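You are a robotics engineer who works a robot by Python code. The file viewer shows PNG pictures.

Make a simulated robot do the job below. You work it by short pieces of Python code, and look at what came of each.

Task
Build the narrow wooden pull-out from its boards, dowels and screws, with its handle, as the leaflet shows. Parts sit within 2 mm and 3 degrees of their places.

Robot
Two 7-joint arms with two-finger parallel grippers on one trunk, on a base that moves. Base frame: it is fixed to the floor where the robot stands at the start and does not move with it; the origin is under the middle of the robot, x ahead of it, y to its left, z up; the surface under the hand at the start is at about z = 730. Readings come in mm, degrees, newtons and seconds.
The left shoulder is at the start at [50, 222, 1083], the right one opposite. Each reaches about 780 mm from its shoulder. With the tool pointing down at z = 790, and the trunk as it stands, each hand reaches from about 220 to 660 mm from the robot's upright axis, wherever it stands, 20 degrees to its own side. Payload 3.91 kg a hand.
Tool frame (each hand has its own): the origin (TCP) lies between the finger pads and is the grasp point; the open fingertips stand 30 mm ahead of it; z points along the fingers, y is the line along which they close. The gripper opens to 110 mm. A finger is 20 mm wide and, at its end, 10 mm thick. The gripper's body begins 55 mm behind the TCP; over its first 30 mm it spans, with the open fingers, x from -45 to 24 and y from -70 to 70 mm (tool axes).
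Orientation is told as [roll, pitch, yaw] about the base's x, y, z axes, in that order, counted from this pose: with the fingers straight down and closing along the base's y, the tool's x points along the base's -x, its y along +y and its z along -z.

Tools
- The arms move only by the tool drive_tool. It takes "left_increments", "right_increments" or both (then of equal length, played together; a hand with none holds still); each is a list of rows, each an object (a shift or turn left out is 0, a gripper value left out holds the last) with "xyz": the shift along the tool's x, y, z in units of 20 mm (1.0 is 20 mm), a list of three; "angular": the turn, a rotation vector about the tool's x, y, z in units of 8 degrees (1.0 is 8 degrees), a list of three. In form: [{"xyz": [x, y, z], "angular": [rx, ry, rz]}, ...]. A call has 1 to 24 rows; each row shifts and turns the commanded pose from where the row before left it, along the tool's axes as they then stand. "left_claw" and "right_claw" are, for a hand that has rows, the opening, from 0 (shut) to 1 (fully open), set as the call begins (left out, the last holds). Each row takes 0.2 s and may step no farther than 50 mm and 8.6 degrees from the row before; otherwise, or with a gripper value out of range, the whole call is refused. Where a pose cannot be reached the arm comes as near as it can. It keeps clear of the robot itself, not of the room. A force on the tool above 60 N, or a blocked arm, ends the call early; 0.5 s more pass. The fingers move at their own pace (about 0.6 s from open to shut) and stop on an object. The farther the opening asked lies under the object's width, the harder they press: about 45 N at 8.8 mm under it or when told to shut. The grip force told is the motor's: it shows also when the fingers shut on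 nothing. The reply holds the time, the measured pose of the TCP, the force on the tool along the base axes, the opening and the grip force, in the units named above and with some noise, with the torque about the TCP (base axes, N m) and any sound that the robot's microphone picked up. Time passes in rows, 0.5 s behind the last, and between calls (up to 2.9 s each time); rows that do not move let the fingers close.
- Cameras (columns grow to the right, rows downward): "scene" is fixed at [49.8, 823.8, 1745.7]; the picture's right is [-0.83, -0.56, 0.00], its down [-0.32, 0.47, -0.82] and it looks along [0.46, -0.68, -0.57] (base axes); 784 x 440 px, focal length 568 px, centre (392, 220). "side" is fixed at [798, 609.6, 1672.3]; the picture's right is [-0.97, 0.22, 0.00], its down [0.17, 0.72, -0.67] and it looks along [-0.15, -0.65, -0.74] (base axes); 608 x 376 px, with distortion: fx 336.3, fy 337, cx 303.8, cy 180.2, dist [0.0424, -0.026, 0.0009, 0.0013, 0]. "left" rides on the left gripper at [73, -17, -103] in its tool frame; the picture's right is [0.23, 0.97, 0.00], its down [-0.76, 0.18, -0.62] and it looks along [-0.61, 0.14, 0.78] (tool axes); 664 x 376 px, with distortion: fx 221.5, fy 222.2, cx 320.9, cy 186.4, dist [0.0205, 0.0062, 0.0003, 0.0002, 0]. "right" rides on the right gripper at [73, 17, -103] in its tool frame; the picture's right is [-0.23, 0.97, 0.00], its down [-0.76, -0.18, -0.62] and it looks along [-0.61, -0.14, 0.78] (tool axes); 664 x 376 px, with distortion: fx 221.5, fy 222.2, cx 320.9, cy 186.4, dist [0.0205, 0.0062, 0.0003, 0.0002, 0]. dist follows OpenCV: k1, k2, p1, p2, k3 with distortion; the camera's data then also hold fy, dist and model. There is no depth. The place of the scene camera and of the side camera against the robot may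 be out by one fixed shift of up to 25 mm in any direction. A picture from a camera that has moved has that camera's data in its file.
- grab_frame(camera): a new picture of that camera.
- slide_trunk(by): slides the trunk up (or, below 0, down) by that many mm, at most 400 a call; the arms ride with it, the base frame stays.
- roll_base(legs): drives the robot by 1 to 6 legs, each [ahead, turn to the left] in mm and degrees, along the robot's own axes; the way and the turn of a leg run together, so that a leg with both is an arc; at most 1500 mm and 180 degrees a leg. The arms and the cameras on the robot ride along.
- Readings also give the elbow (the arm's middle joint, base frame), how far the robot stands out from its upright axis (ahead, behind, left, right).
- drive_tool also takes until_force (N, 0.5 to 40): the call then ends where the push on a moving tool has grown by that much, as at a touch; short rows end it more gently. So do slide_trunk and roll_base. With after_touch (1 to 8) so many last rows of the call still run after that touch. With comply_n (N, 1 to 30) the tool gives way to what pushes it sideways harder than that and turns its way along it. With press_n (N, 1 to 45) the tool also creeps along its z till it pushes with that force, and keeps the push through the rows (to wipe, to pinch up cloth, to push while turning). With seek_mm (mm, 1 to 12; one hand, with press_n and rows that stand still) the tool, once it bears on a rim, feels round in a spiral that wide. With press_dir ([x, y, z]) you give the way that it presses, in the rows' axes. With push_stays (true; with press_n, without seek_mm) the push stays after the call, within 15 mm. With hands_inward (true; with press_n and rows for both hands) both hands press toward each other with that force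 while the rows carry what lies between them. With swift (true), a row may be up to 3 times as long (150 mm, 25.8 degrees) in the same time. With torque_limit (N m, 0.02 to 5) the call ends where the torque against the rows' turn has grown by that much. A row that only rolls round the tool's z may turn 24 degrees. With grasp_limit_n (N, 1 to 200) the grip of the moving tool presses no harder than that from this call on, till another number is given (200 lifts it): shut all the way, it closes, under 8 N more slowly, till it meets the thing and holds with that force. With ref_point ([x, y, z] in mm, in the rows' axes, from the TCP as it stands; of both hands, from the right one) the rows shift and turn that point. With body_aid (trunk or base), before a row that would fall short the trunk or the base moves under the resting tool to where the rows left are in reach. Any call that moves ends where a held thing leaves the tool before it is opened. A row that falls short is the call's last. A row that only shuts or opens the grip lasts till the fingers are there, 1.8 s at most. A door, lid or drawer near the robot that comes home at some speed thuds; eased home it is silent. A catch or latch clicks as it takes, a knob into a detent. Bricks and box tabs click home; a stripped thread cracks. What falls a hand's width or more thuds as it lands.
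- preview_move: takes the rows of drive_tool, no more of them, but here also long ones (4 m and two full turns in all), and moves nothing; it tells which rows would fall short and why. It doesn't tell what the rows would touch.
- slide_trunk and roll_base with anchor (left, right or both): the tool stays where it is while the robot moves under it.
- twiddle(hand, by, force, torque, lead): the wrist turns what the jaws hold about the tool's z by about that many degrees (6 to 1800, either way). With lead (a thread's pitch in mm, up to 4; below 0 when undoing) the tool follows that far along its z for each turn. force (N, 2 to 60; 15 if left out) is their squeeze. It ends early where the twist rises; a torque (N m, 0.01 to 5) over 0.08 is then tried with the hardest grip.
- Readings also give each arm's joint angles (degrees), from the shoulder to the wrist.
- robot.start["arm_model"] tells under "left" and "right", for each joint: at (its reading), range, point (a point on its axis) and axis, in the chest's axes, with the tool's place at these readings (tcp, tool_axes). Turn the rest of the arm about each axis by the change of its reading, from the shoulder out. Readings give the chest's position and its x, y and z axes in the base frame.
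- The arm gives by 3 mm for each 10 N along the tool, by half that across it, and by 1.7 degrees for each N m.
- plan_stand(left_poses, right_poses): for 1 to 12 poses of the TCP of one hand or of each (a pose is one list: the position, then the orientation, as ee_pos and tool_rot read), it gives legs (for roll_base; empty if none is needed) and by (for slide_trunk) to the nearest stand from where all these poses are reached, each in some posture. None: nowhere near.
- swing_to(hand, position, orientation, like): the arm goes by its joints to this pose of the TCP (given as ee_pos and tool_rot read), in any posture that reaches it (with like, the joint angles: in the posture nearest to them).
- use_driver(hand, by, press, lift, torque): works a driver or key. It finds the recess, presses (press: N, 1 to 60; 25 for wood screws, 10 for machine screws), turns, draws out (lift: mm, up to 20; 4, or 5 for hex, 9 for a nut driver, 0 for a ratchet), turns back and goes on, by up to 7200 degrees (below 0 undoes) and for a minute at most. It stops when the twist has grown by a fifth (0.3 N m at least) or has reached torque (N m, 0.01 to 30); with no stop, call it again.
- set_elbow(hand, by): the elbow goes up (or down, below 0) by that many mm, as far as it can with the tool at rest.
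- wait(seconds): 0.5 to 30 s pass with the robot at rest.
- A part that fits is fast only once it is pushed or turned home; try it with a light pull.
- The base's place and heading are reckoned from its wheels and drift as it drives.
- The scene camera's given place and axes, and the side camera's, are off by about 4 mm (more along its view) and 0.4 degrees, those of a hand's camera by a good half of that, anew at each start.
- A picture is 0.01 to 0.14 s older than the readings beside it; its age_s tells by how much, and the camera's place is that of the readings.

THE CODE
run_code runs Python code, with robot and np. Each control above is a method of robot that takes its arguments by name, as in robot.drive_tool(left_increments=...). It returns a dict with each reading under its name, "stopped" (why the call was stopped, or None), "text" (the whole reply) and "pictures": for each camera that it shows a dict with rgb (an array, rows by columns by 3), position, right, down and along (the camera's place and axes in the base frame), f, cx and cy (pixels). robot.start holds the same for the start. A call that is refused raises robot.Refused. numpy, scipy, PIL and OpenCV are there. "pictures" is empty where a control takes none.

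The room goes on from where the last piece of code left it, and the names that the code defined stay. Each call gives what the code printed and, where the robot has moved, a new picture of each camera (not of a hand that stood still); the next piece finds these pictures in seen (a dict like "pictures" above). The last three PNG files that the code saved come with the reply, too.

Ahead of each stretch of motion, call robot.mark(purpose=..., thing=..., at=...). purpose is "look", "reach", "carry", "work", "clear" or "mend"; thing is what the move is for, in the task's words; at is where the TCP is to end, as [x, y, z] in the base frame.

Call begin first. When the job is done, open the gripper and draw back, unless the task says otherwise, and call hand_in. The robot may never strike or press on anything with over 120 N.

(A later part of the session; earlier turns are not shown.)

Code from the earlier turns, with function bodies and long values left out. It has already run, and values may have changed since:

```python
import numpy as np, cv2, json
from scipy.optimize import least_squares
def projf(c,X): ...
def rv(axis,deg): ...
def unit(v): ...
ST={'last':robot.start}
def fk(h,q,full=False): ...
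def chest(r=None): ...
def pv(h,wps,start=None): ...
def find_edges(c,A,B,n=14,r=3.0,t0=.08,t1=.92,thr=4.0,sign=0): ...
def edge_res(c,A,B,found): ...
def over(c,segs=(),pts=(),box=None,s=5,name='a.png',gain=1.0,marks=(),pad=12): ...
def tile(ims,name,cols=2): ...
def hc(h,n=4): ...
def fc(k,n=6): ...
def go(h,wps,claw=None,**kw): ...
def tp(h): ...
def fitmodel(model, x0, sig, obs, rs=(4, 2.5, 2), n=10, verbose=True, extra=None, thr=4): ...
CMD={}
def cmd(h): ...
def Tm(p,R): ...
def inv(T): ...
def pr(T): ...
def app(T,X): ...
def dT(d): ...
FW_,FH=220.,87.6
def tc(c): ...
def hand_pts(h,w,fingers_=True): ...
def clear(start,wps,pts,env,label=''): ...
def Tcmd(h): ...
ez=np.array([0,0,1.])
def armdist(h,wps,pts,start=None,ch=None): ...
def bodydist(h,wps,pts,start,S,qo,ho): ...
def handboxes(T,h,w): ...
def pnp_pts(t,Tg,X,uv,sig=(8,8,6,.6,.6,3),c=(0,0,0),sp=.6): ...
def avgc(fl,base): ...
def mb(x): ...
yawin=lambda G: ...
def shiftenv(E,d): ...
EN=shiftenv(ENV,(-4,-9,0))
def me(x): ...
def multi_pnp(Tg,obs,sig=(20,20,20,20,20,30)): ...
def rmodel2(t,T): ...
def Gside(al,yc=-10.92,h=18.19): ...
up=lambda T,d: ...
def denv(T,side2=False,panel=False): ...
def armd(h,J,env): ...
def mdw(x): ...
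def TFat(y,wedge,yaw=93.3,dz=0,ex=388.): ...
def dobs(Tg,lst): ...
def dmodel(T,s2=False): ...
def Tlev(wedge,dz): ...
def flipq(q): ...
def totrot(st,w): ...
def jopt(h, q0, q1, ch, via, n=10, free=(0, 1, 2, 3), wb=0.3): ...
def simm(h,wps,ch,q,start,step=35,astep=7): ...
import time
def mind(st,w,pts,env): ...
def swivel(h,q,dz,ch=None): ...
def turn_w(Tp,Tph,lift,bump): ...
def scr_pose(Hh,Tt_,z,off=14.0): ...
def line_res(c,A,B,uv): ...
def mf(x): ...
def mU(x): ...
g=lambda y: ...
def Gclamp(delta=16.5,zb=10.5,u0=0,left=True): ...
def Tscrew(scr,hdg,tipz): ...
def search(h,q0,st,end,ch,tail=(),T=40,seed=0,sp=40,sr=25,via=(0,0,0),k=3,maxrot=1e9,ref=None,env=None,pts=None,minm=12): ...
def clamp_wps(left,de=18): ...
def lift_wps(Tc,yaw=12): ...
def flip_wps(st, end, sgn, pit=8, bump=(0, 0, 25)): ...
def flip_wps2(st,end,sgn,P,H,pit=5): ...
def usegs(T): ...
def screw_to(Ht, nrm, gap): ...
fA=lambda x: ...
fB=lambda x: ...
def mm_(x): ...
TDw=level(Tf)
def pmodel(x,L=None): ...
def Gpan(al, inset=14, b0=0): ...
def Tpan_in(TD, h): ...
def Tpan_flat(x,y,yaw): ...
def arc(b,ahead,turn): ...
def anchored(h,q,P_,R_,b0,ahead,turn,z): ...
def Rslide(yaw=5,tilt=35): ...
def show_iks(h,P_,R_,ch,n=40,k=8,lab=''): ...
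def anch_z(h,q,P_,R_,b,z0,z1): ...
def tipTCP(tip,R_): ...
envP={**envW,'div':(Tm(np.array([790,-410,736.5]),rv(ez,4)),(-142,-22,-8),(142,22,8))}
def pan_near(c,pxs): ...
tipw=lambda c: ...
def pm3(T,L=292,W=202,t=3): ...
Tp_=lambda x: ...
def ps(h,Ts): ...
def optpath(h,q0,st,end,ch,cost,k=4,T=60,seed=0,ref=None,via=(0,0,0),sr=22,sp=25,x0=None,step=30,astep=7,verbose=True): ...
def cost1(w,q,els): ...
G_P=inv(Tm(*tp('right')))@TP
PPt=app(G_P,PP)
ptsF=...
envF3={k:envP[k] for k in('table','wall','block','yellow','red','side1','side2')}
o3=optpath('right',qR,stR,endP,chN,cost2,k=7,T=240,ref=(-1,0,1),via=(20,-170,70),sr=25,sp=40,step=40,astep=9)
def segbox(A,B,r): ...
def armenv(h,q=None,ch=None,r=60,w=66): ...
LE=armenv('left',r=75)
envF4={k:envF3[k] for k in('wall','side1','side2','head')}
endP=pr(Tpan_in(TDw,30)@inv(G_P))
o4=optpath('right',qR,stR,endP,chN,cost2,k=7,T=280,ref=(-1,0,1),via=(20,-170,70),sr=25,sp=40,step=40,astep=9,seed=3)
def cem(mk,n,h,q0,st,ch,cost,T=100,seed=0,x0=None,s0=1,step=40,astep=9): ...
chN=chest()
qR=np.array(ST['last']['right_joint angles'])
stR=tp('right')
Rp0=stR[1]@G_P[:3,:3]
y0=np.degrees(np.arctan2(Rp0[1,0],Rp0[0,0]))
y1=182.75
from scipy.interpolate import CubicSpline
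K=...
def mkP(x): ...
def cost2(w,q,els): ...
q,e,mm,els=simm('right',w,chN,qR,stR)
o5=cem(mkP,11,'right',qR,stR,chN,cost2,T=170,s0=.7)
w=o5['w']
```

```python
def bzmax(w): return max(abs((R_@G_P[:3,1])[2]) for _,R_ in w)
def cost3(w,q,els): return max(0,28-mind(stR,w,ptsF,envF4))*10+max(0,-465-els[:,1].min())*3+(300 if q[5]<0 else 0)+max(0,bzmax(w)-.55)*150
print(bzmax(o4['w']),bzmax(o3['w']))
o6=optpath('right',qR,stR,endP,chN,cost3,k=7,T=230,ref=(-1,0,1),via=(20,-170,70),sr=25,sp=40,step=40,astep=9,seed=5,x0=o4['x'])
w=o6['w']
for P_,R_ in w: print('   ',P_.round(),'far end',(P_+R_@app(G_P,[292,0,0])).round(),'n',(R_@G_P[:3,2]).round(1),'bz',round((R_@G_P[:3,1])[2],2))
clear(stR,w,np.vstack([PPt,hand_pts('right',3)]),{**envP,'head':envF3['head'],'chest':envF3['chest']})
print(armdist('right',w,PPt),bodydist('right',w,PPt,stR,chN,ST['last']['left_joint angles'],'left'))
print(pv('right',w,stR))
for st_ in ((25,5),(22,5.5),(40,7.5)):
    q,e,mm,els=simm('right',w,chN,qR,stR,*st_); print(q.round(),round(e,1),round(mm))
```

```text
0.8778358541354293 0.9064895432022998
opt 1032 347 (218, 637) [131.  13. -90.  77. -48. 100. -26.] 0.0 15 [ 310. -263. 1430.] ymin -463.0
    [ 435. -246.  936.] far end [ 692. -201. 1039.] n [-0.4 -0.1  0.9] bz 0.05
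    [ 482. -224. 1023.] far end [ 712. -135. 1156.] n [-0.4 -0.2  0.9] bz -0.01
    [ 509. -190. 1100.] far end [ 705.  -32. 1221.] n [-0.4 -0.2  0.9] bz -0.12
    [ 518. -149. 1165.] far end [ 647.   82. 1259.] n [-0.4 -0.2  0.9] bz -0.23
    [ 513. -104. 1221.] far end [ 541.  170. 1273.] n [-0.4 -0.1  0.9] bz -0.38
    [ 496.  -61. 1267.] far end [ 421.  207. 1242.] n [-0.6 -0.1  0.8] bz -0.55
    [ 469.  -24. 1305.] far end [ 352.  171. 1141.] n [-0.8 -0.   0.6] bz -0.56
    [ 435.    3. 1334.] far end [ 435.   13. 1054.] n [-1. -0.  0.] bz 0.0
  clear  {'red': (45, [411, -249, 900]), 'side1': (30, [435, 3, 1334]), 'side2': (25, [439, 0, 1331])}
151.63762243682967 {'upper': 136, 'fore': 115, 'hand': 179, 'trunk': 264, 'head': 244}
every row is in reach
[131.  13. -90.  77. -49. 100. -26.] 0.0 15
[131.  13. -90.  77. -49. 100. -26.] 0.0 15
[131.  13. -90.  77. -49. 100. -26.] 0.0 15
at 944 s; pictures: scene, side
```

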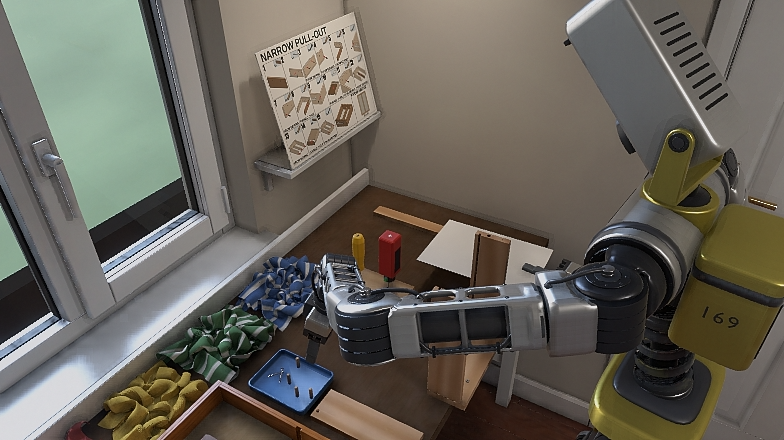

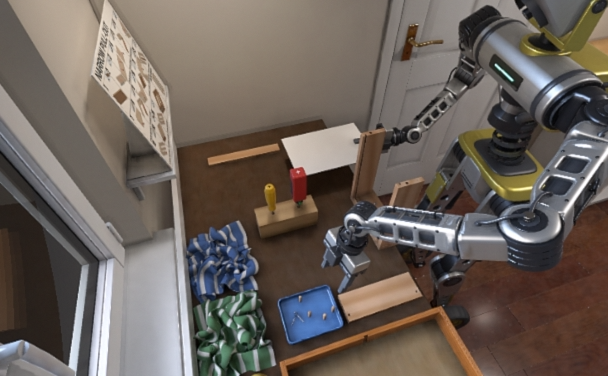

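```python
CMD['right']=stR
r=go('right',o6['w'],step=24,astep=5.5)
cr=hc('right',6); cs=fc('scene'); cd=fc('side'); TPh=Tm(*cr['tcp'])@G_P
sg=[list(v) for v in pm3(TPh).values()]+usegs(TDw)
over(cr,segs=sg,box=[240,0,424,200],s=5,name='a.png',gain=1.3)
tile([over(cs,segs=sg,box=[400,80,560,310],s=4,name=None),over(cd,segs=sg,box=[330,20,490,250],s=4,name=None)],'b.png')
```

```text
t=954.6 stopped=None
  R p=[ 435.5    1.8 1335. ] rpy=[  0.    7.1 -87.6] F=[-0.7, 0.0, -1.8] T=[-0.02, -0.03, 0.0] w=2.5 g=45.0 q=[130, 13, -89, 78, -49, 100, -25] el=[312, -266, 1427]
  | stops so far: 2, the hardest at 65 N
  err right [-0.5   1.21 -1.02] 0.42
at 955 s; pictures: scene, right, side, a.png, b.png
```

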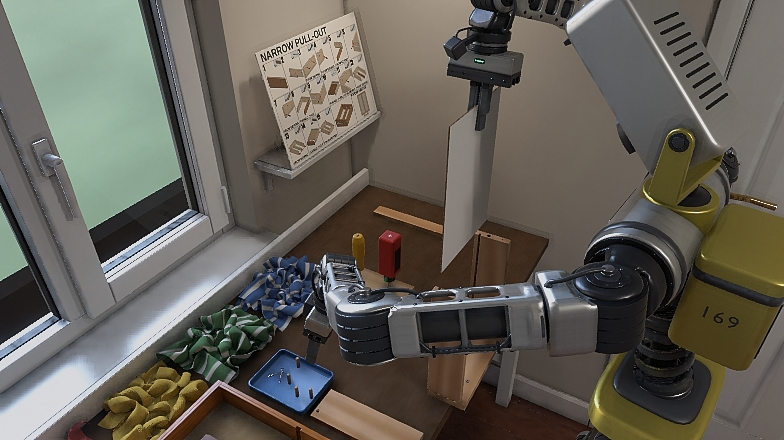

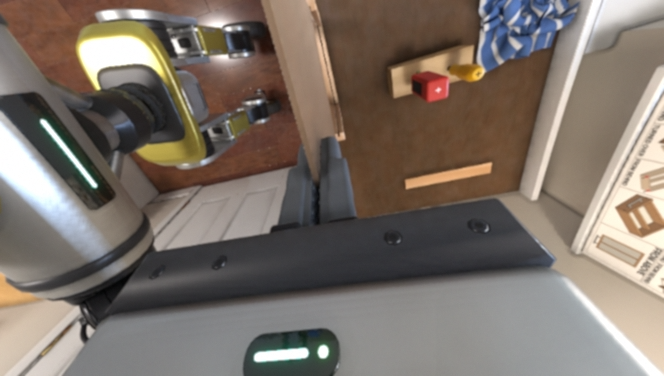

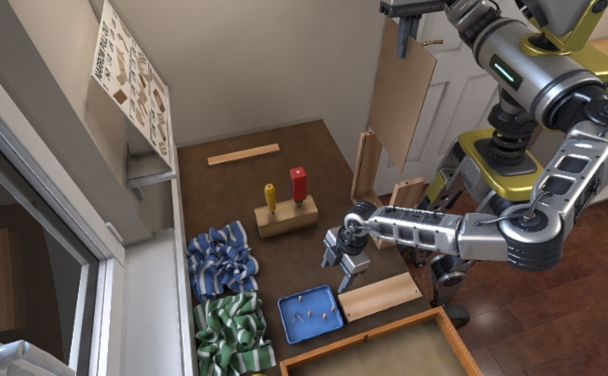

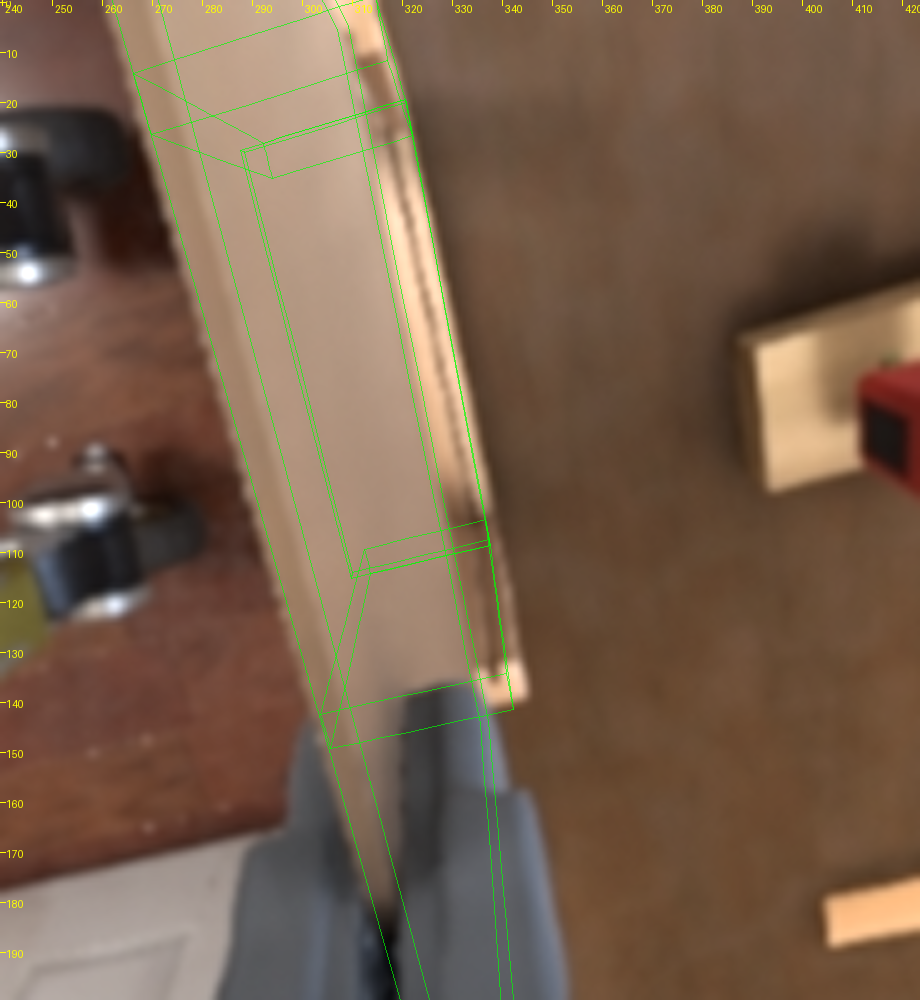

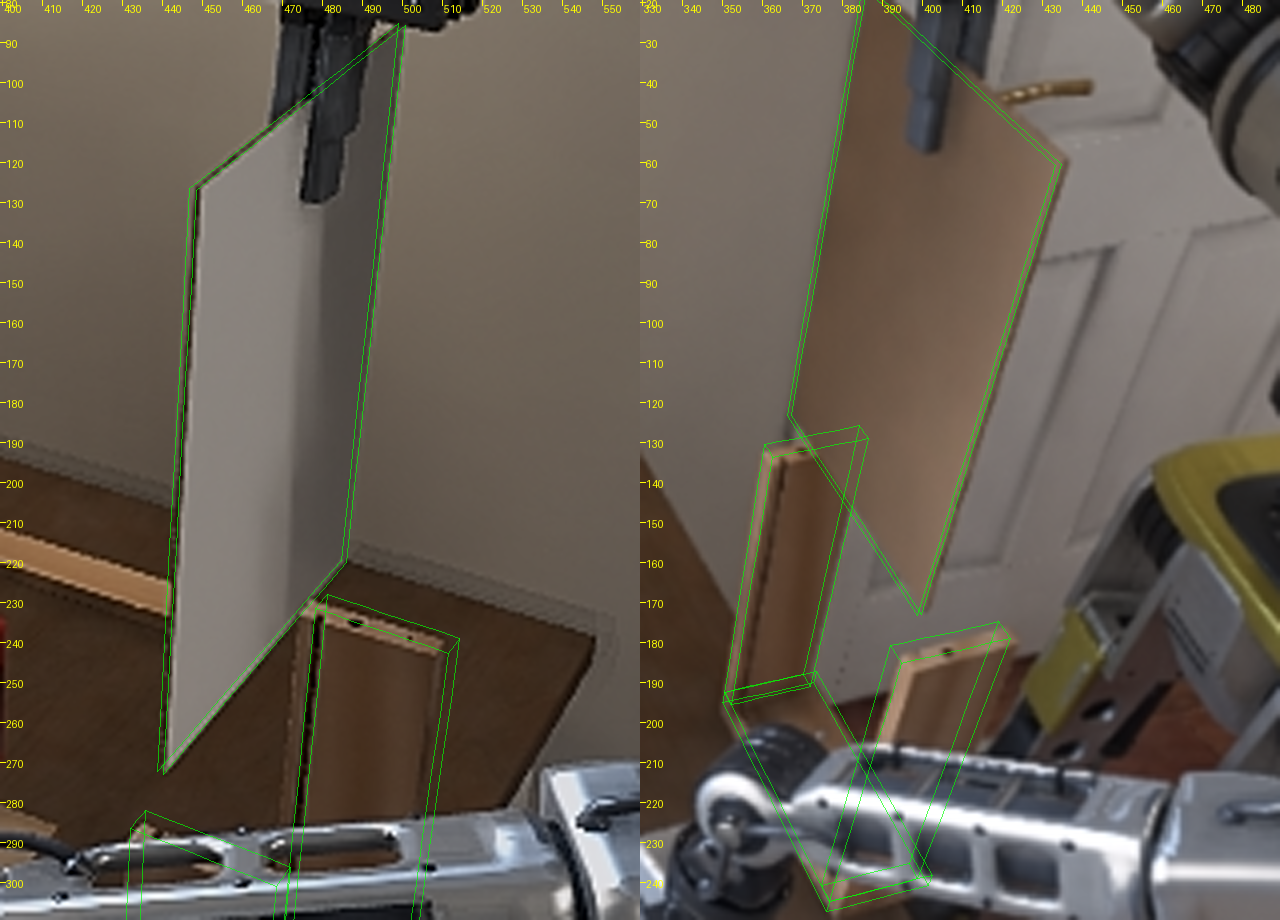

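```python
cs=fc('scene',10); cd=fc('side',10)
def Tframe(x): return Tm(np.array([x[0],x[1],x[2]]),rv(ez,x[3])@rv([1,0,0],x[4])@rv([0,1,0],x[5]))
a=over(cs,segs=[list(v) for v in dmodel(TDw).values()][:36],box=[420,215,530,420],s=5,name=None); b=over(cd,segs=[list(v) for v in dmodel(TDw).values()][:36],box=[340,115,450,255],s=7,name=None)
tile([a,b],'a.png')
print({k:[projf(cs,p)[0].round().tolist() for p in v] for k,v in dmodel(TDw).items() if k[0] in 'ab' and k[1] in 'zw'})
```

```text
{'aw00': [[431.0, 381.0], [462.0, 396.0]], 'aw01': [[436.0, 282.0], [472.0, 296.0]], 'aw10': [[428.0, 385.0], [459.0, 401.0]], 'aw11': [[432.0, 287.0], [469.0, 301.0]], 'az00': [[431.0, 381.0], [436.0, 282.0]], 'az01': [[462.0, 396.0], [472.0, 296.0]], 'az10': [[428.0, 385.0], [432.0, 287.0]], 'az11': [[459.0, 401.0], [469.0, 301.0]], 'bw00': [[472.0, 323.0], [501.0, 335.0]], 'bw01': [[481.0, 228.0], [514.0, 239.0]], 'bw10': [[469.0, 326.0], [498.0, 339.0]], 'bw11': [[478.0, 232.0], [512.0, 243.0]], 'bz00': [[472.0, 323.0], [481.0, 228.0]], 'bz01': [[501.0, 335.0], [514.0, 239.0]], 'bz10': [[469.0, 326.0], [478.0, 232.0]], 'bz11': [[498.0, 339.0], [512.0, 243.0]]}
at 955 s; pictures: a.png
```

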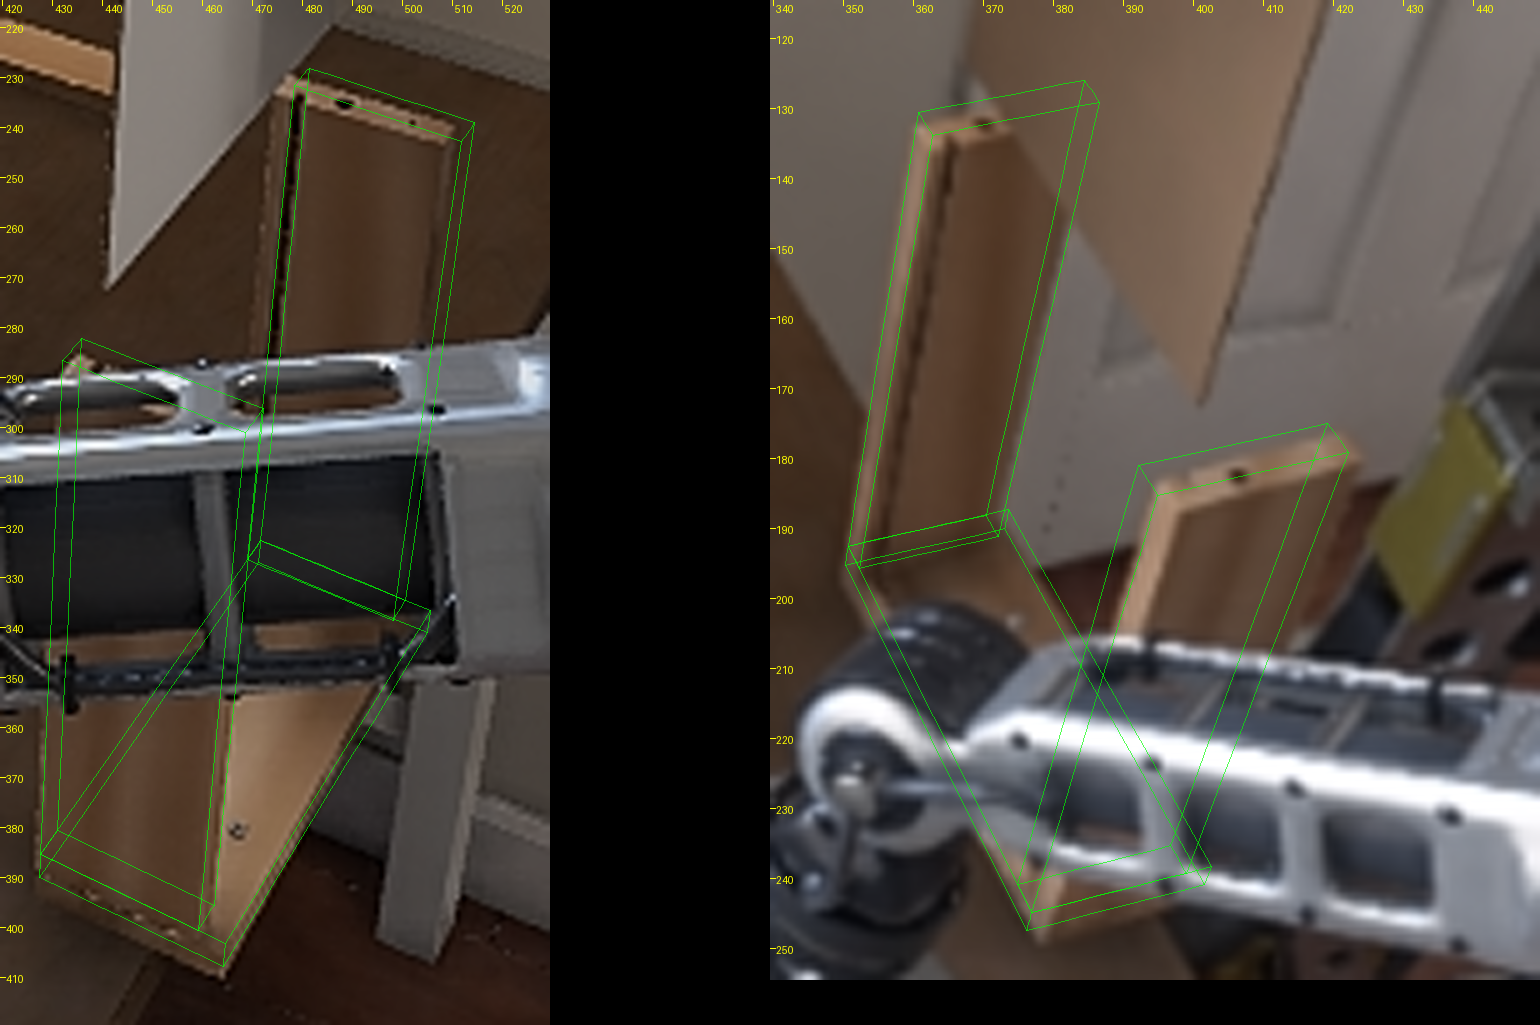

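```python
ptsS=[((-102.5,29.05,280),(488.4,234.9)),((-102.5,59.1,280),(502.0,238.9)),((110,FH,-15),(464.0,410.0))]
ptsD=[((102.5,29.05,280),(406.2,182.4)),((-102.5,29.05,280),(370.0,132.0)),((110,0,280),(395.2,187.4)),((110,75,280),(423.8,180.2))]
def pres(T,L): return np.concatenate([(projf(c,app(T,[p for p,_ in ps_]))-np.array([u for _,u in ps_])).ravel() for c,ps_ in L])
s=least_squares(lambda x:np.r_[pres(Tframe(x),[(cs,ptsS),(cd,ptsD)])/.4,x[4:]/.2,(x[2]-744)/2],[445,20,744,93,0,0]); x0=s.x; print(x0.round(2),s.fun.round(1))
obsF=[(cs,'bw01',(.15,.9)),(cs,'bw11',(.25,.9)),(cs,'bz10',(.48,.93)),(cs,'bz01',(.55,.95)),(cs,'az10',(.03,.25)),(cs,'fw10',(.1,.9)),(cs,'fu10',(.3,.95)),
      (cd,'aw01',(.2,.9)),(cd,'aw11',(.1,.9)),(cd,'az00',(.65,.97)),(cd,'az10',(.7,.97)),(cd,'az11',(.6,.95)),(cd,'bz00',(.1,.95)),(cd,'bz10',(.1,.95)),(cd,'bz11',(.1,.7)),(cd,'bw01',(.05,.35))]
xF=fitmodel(lambda x:dmodel(Tframe(x)),x0,[3,3,2,1,.3,.3],obsF,rs=(1.5,1.2,1.2),extra=lambda x:pres(Tframe(x),[(cs,ptsS[:2]),(cd,ptsD[:2])])/.15,thr=2.5)
TFx=Tframe(xF)
obsP=[(cs,'right',(.05,.95)),(cs,'left',(.05,.95)),(cs,'far',(.05,.75)),(cs,'near',(.03,.35)),(cd,'rightb',(.05,.95)),(cd,'leftb',(.05,.8)),(cd,'farb',(.05,.75)),(cd,'near',(.65,.95))]
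Tp0=Tm(TPh[:3,3]+[0,4,0],TPh[:3,:3])
print({k:[projf(cs,p)[0].round().tolist() for p in v] for k,v in pm3(Tp0).items()})
xP=fitmodel(lambda x:pm3(Tp0@dT(x)),np.zeros(6),[4,4,4,1,1,1],obsP,rs=(2.5,1.5,1.2),thr=2)
TPx=Tp0@dT(xP); rel_=inv(TFx)@TPx
print('corners in frame',app(rel_,[[292,-101,0],[292,101,0],[0,-101,0],[0,101,0]]).round(2))
sg=[list(v) for v in dmodel(TFx).values()][:36]+[list(v) for v in pm3(TPx).values()]
tile([over(cs,segs=sg,box=[425,200,525,310],s=8,name=None),over(cd,segs=sg,box=[345,105,435,205],s=8.8,name=None)],'a.png')
```

```text
[446.72  21.52 743.95  94.58   0.19  -0.07] [ 0.4 -0.2  0.2  0.2 -0.4 -0.8 -1.7  0.2 -0.2  0.4  3.3 -0.1 -1.   0.5  1.  -0.4 -0. ]
fit [446.34  23.86 745.02  95.12  -0.05  -0.13] [('bw01', 10, 0.12, 0.07), ('bw11', 10, 0.16, 0.4), ('bz10', 10, 0.12, 0.17), ('bz01', 6, 0.26, 0.16), ('az10', 10, -0.1, 0.19), ('fw10', 10, 0.07, 0.33), ('fu10', 7, 0.01, 0.09), ('aw01', 8, 0.07, 0.08), ('aw11', 10, 0.08, 0.07), ('az00', 9, 0.12, 0.07), ('az10', 10, 0.34, 0.25), ('az11', 9, -0.09, 0.4), ('bz00', 10, 0.13, 0.08), ('bz10', 10, 0.25, 0.1), ('bz11', 10, -0.28, 0.06), ('bw01', 10, -0.05, 0.33)]
{'near': [[500.0, 87.0], [447.0, 128.0]], 'right': [[447.0, 128.0], [439.0, 274.0]], 'far': [[439.0, 274.0], [485.0, 221.0]], 'left': [[485.0, 221.0], [500.0, 87.0]], 'nearb': [[498.0, 86.0], [446.0, 128.0]], 'rightb': [[446.0, 128.0], [438.0, 274.0]], 'farb': [[438.0, 274.0], [484.0, 221.0]], 'leftb': [[484.0, 221.0], [498.0, 86.0]]}
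fit [-3.67 -0.19  2.66 -0.73  0.23  0.51] [('right', 10, 0.06, 0.22), ('left', 10, 0.13, 0.17), ('far', 10, 0.0, 0.14), ('near', 5, 0.11, 0.6), ('rightb', 9, -0.13, 0.56), ('leftb', 10, -0.15, 0.33), ('farb', 10, 0.06, 0.36), ('near', 8, 0.1, 0.27)]
corners in frame [[  93.68    9.7   313.05]
 [-108.19   16.63  314.45]
 [  95.74   10.59  605.04]
 [-106.14   17.52  606.44]]
at 955 s; pictures: a.png
```

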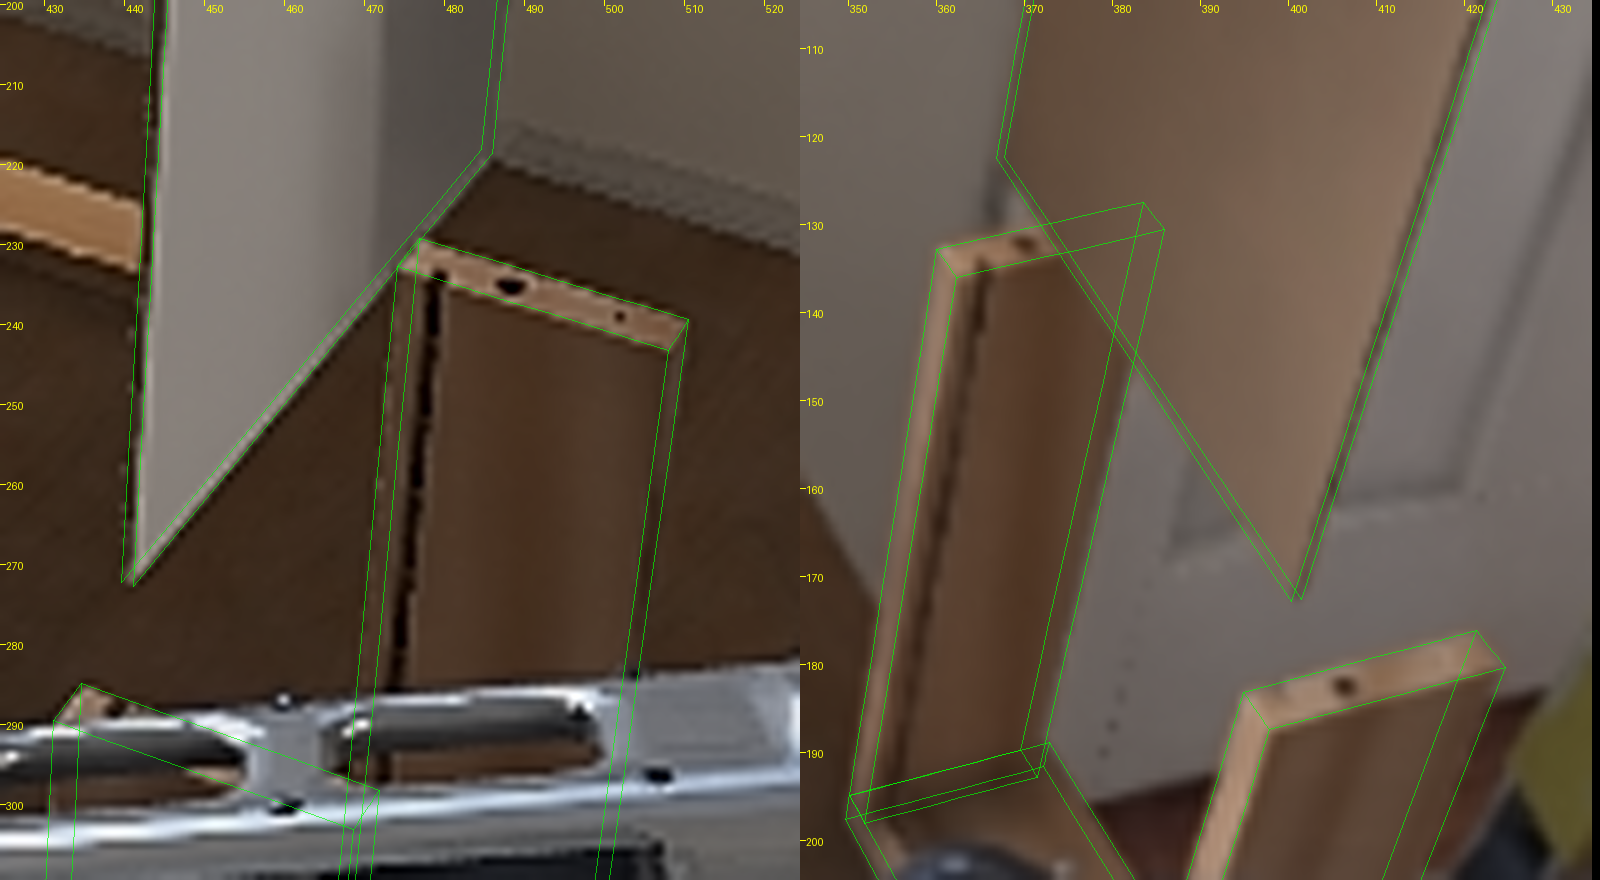

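```python
cr=hc('right',10)
a=over(cr,box=[290,0,340,45],s=18,name=None,gain=1.0); b=over(cr,box=[310,100,360,145],s=18,name=None,gain=1.1)
tile([a,b],'a.png')
```

```text
at 955 s; pictures: a.png
```

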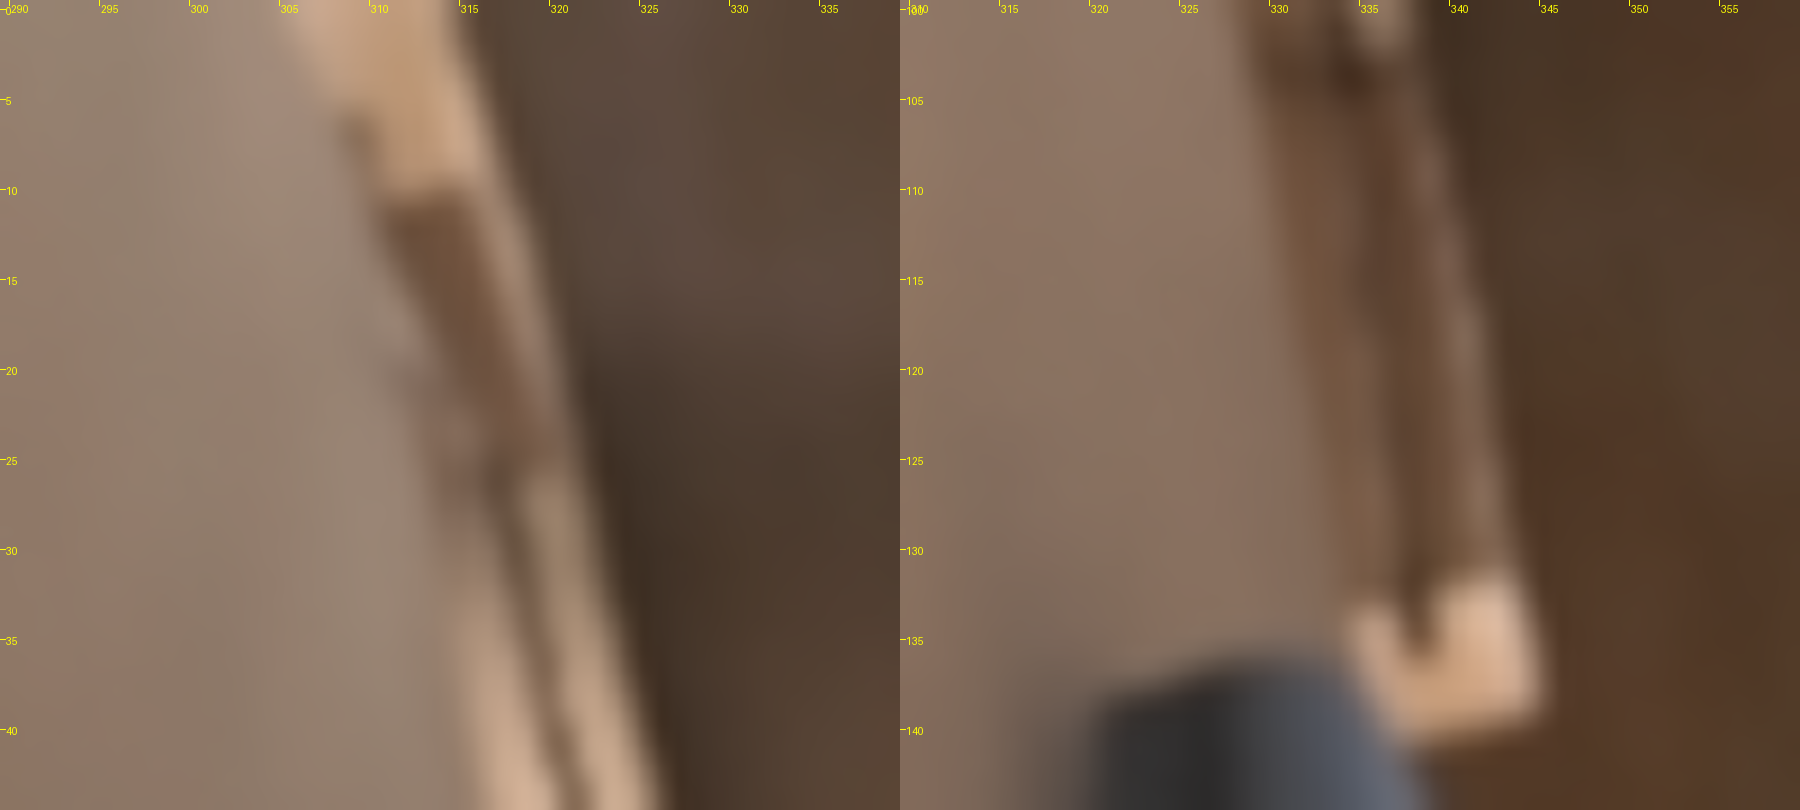

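```python
def shiftcam(c,du,dv):
    o=dict(c); o['cx']=c['cx']+du; o['cy']=c['cy']+dv; return o
def gmodel(T):
    E=dmodel(T); E['an']=tuple(app(T,[[95,0,280],[95,8.6,280]])); E['bn']=tuple(app(T,[[-95,0,280],[-95,8.6,280]])); E['bo']=tuple(app(T,[[-110,0,280],[-110,12,280]])); return E
def joint(cs,cd,cr,xF0,rel0,GP0,obsF,obsP,obsRF,obsRP,ptsF_=(),ptsR=(),rs=(2,1.3,1.2),verbose=True):
    tr=tc(cr); x=np.zeros(20); sig=np.r_[3,3,2,1,.3,.3, 5,5,5,2,2,2, 2,2,.4,.25,.25,.5, .4,.4]
    def un(x):
        TF=Tframe(xF0+x[:6]); RL=rel0@dT(x[6:12]); GPn=GP0@dT(x[12:18]); return TF,RL,GPn,{id(cs):cs,id(cd):shiftcam(cd,*x[18:20])}
    def items(x):
        TF,RL,GPn,C=un(x); EF=gmodel(TF); EP=pm3(TF@RL); ERF=gmodel(GPn@inv(RL)); ERP=pm3(GPn)
        return [(C[id(o[0])],EF[o[1]],o,.5) for o in obsF]+[(C[id(o[0])],EP[o[1]],o,.5) for o in obsP]+[(tr,ERF[o[1]],o,.3) for o in obsRF]+[(tr,ERP[o[1]],o,.3) for o in obsRP]
    for rr in rs:
        F=[find_edges(c,*E,n=(o[3] if len(o)>3 else 10),r=rr,t0=o[2][0],t1=o[2][1],thr=2) for c,E,o,_ in items(x)]
        def f(x):
            TF,RL,GPn,C=un(x); out=[edge_res(c,*E,ff)/s for (c,E,o,s),ff in zip(items(x),F)]
            out+=[(projf(C[id(c)],app(TF,[p]))[0]-u)/.15 for c,p,u in ptsF_]+[(projf(tr,app(GPn@inv(RL),[p]))[0]-u)/.15 for p,u in ptsR]
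            return np.r_[np.concatenate(out),x/sig]
        s=least_squares(f,x,loss='soft_l1',f_scale=1.5); x=s.x
    TF,RL,GPn,C=un(x)
    if verbose:
        print([(o[1],len(ff),round(float(np.mean(edge_res(c,*E,ff))),2)) if ff else (o[1],0) for (c,E,o,_),ff in zip(items(x),F)]); print('x',x.round(2))
        print('corners',app(RL,[[292,-101,0],[292,101,0],[0,-101,0],[0,101,0]]).round(2).tolist())
    return xF0+x[:6],RL,GPn
obsRF=[(0,'an',(.15,.7),2),(0,'bn',(.15,.7),2),(0,'bo',(.15,.8),3),(0,'bu01',(.2,.8),3),(0,'au01',(.15,.5),2),(0,'fu01',(.25,.8),6)]
obsRP=[(0,'farb',(.22,.9),12),(0,'rightb',(.93,.985),3),(0,'near',(.2,.45),6),(0,'nearb',(.2,.45),0+4)]
tr=tc(cr); print({k:[projf(tr,p)[0].round().tolist() for p in v] for k,v in pm3(G_P).items()})
pF=[(cs,*ptsS[0]),(cs,*ptsS[1]),(cd,*ptsD[0]),(cd,*ptsD[1])]
rel0=inv(TFx)@TPx
s=least_squares(lambda x:np.r_[(projf(tr,app(G_P@inv(rel0@dT(x)),[[-98.3,10.65,280],[95,0,280],[-110,0,280]]))-np.array([[338.3,134.3],[315.6,9.8],[345.2,139.3]])).ravel()/.3,x/[3,3,3,1,.3,.3]],np.zeros(6)); rel1=rel0@dT(s.x); print(s.x.round(2))
xFj,RL,GPn=joint(cs,cd,cr,xF,rel1,G_P,obsF,obsP,obsRF,obsRP[:2],pF,[((-98.3,10.65,280),(338.3,134.3))])
def showR(cr,RL,GPn,name='a.png'):
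    tr=tc(cr); T=GPn@inv(RL); sg=[list(v) for k,v in dmodel(T).items() if k[0] in 'ab']+[list(v) for v in pm3(GPn).values()]+[app(T,[[s*95,8.6,280],[s*101.8,8.6,280],[s*101.8,12.7,280],[s*95,12.7,280]]) for s in(1,-1)]
    tile([over(tr,segs=sg,box=[290,0,340,45],s=18,name=None),over(tr,segs=sg,box=[310,105,360,150],s=18,name=None)],name)
showR(cr,RL,GPn)
```

```text
{'near': [[347.0, 293.0], [207.0, -192.0]], 'right': [[207.0, -192.0], [307.0, 5.0]], 'far': [[307.0, 5.0], [336.0, 144.0]], 'left': [[336.0, 144.0], [347.0, 293.0]], 'nearb': [[351.0, 293.0], [218.0, -197.0]], 'rightb': [[218.0, -197.0], [309.0, 5.0]], 'farb': [[309.0, 5.0], [337.0, 144.0]], 'leftb': [[337.0, 144.0], [351.0, 293.0]]}
[ 1.02 -3.83 -0.5   0.56  0.01 -0.26]
[('bw01', 10, 0.15), ('bw11', 10, 0.18), ('bz10', 10, 0.15), ('bz01', 6, 0.31), ('az10', 10, -0.11), ('fw10', 10, -0.0), ('fu10', 7, 0.06), ('aw01', 8, 0.08), ('aw11', 10, 0.11), ('az00', 9, 0.15), ('az10', 10, 0.34), ('az11', 9, -0.06), ('bz00', 10, 0.19), ('bz10', 10, 0.32), ('bz11', 10, -0.23), ('bw01', 10, -0.12), ('right', 10, -0.04), ('left', 10, 0.21), ('far', 10, -0.26), ('near', 5, 0.15), ('rightb', 9, -0.3), ('leftb', 10, -0.36), ('farb', 10, -0.02), ('near', 9, 0.22), ('an', 2, -0.05), ('bn', 2, -0.0), ('bo', 3, -0.24), ('bu01', 3, 0.35), ('au01', 1, 0.08), ('fu01', 6, -0.01), ('farb', 12, 0.13), ('rightb', 3, -0.23)]
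x [-0.13  0.42  0.2   0.05  0.02 -0.08 -1.    3.56  0.32 -0.51 -0.19 -0.1  -1.24  0.05  0.07  0.13 -0.05  0.37 -0.1   0.09]
corners [[95.77, 10.32, 313.62], [-106.1, 17.4, 313.78], [96.0, 10.37, 605.62], [-105.88, 17.45, 605.78]]
at 955 s; pictures: a.png
```

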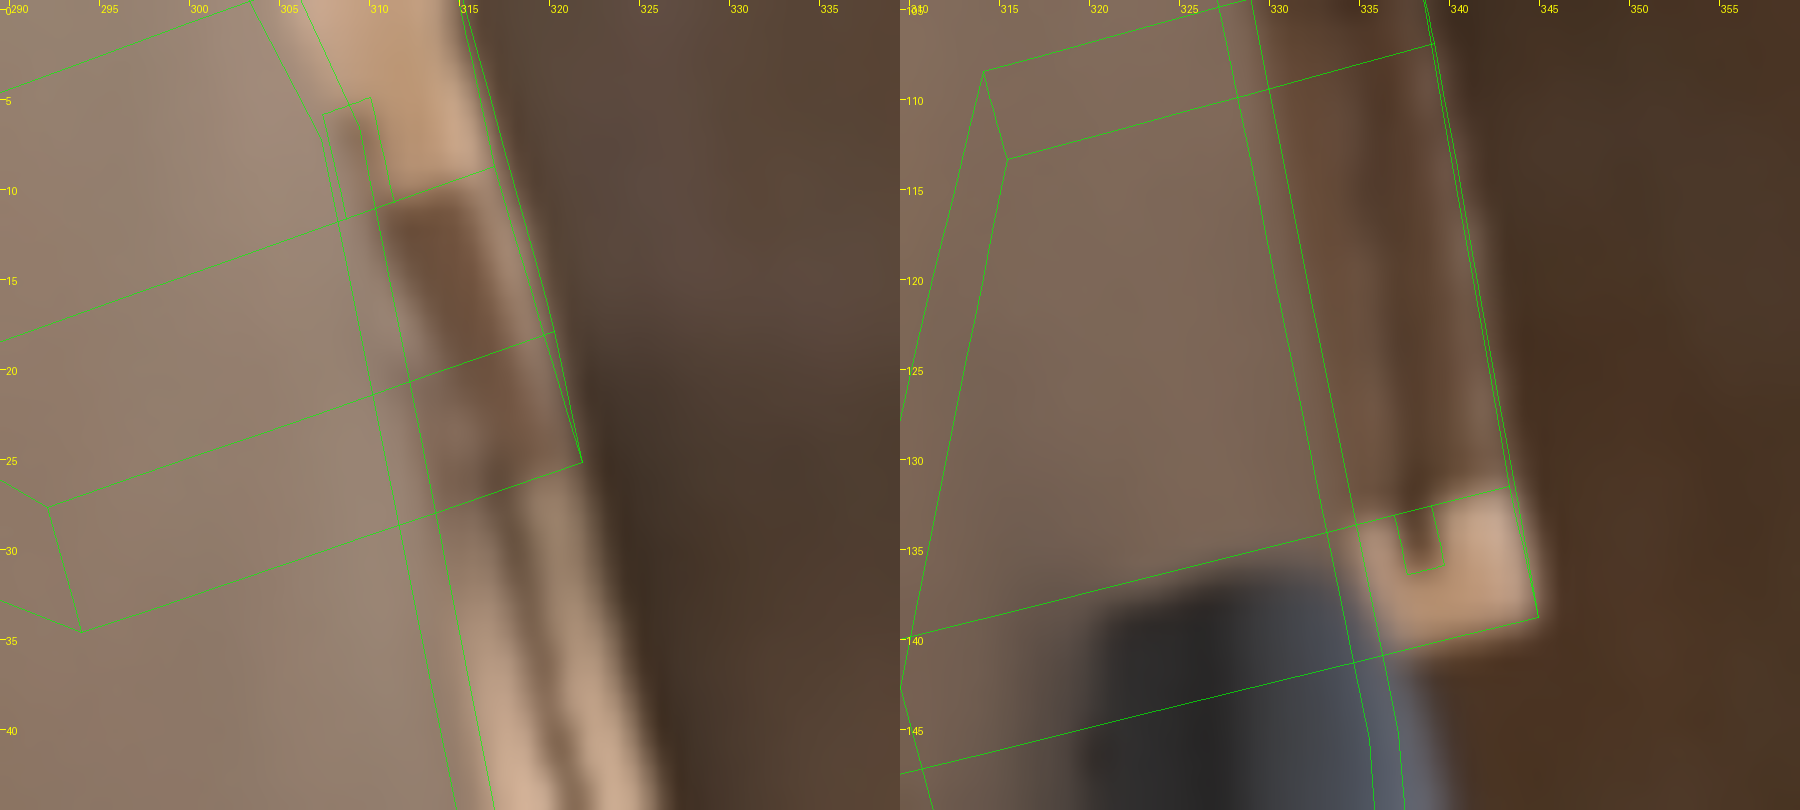

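```python
def RLt(h,du=0,dw=0): 
    T=Tpan_in(np.eye(4),h); T[:2,3]+=[du,dw]; return T
def pan_to(RL,GPn,h,du=0,dw=0): return pr(Tcmd('right')@GPn@inv(RL)@RLt(h,du,dw)@inv(GPn))
tg=pan_to(RL,GPn,6,0,.3); print(tg[0]-cmd('right')[0])
r=go('right',[tg],step=8,astep=1)
cs=fc('scene',10); cd=fc('side',10); cr=hc('right',10)
obsF=[o for o in obsF]; obsF=[((cs if o[0]['rgb'].shape[1]==784 else cd),)+tuple(o[1:]) for o in obsF]; obsP=[((cs if o[0]['rgb'].shape[1]==784 else cd),)+tuple(o[1:]) for o in obsP]
tile([over(cs,box=[425,210,525,300],s=8,name=None,gain=1.2),over(cd,box=[350,115,430,195],s=9,name=None,gain=1.2)],'b.png')
showR(cr,RLt(6,0,.3),GPn)
```

```text
[  2.87   5.04 -27.74]
t=956.0 stopped=None
  R p=[ 439.3    8.1 1306.1] rpy=[  0.    7.1 -85.5] F=[0.1, -0.1, -2.0] T=[-0.01, 0.01, -0.02] w=2.5 g=44.9 q=[128, 14, -90, 82, -51, 97, -25] el=[321, -267, 1415]
  | stops so far: 2, the hardest at 65 N
  err right [-1.35  0.    0.16] 0.31
at 956 s; pictures: scene, right, side, b.png, a.png
```

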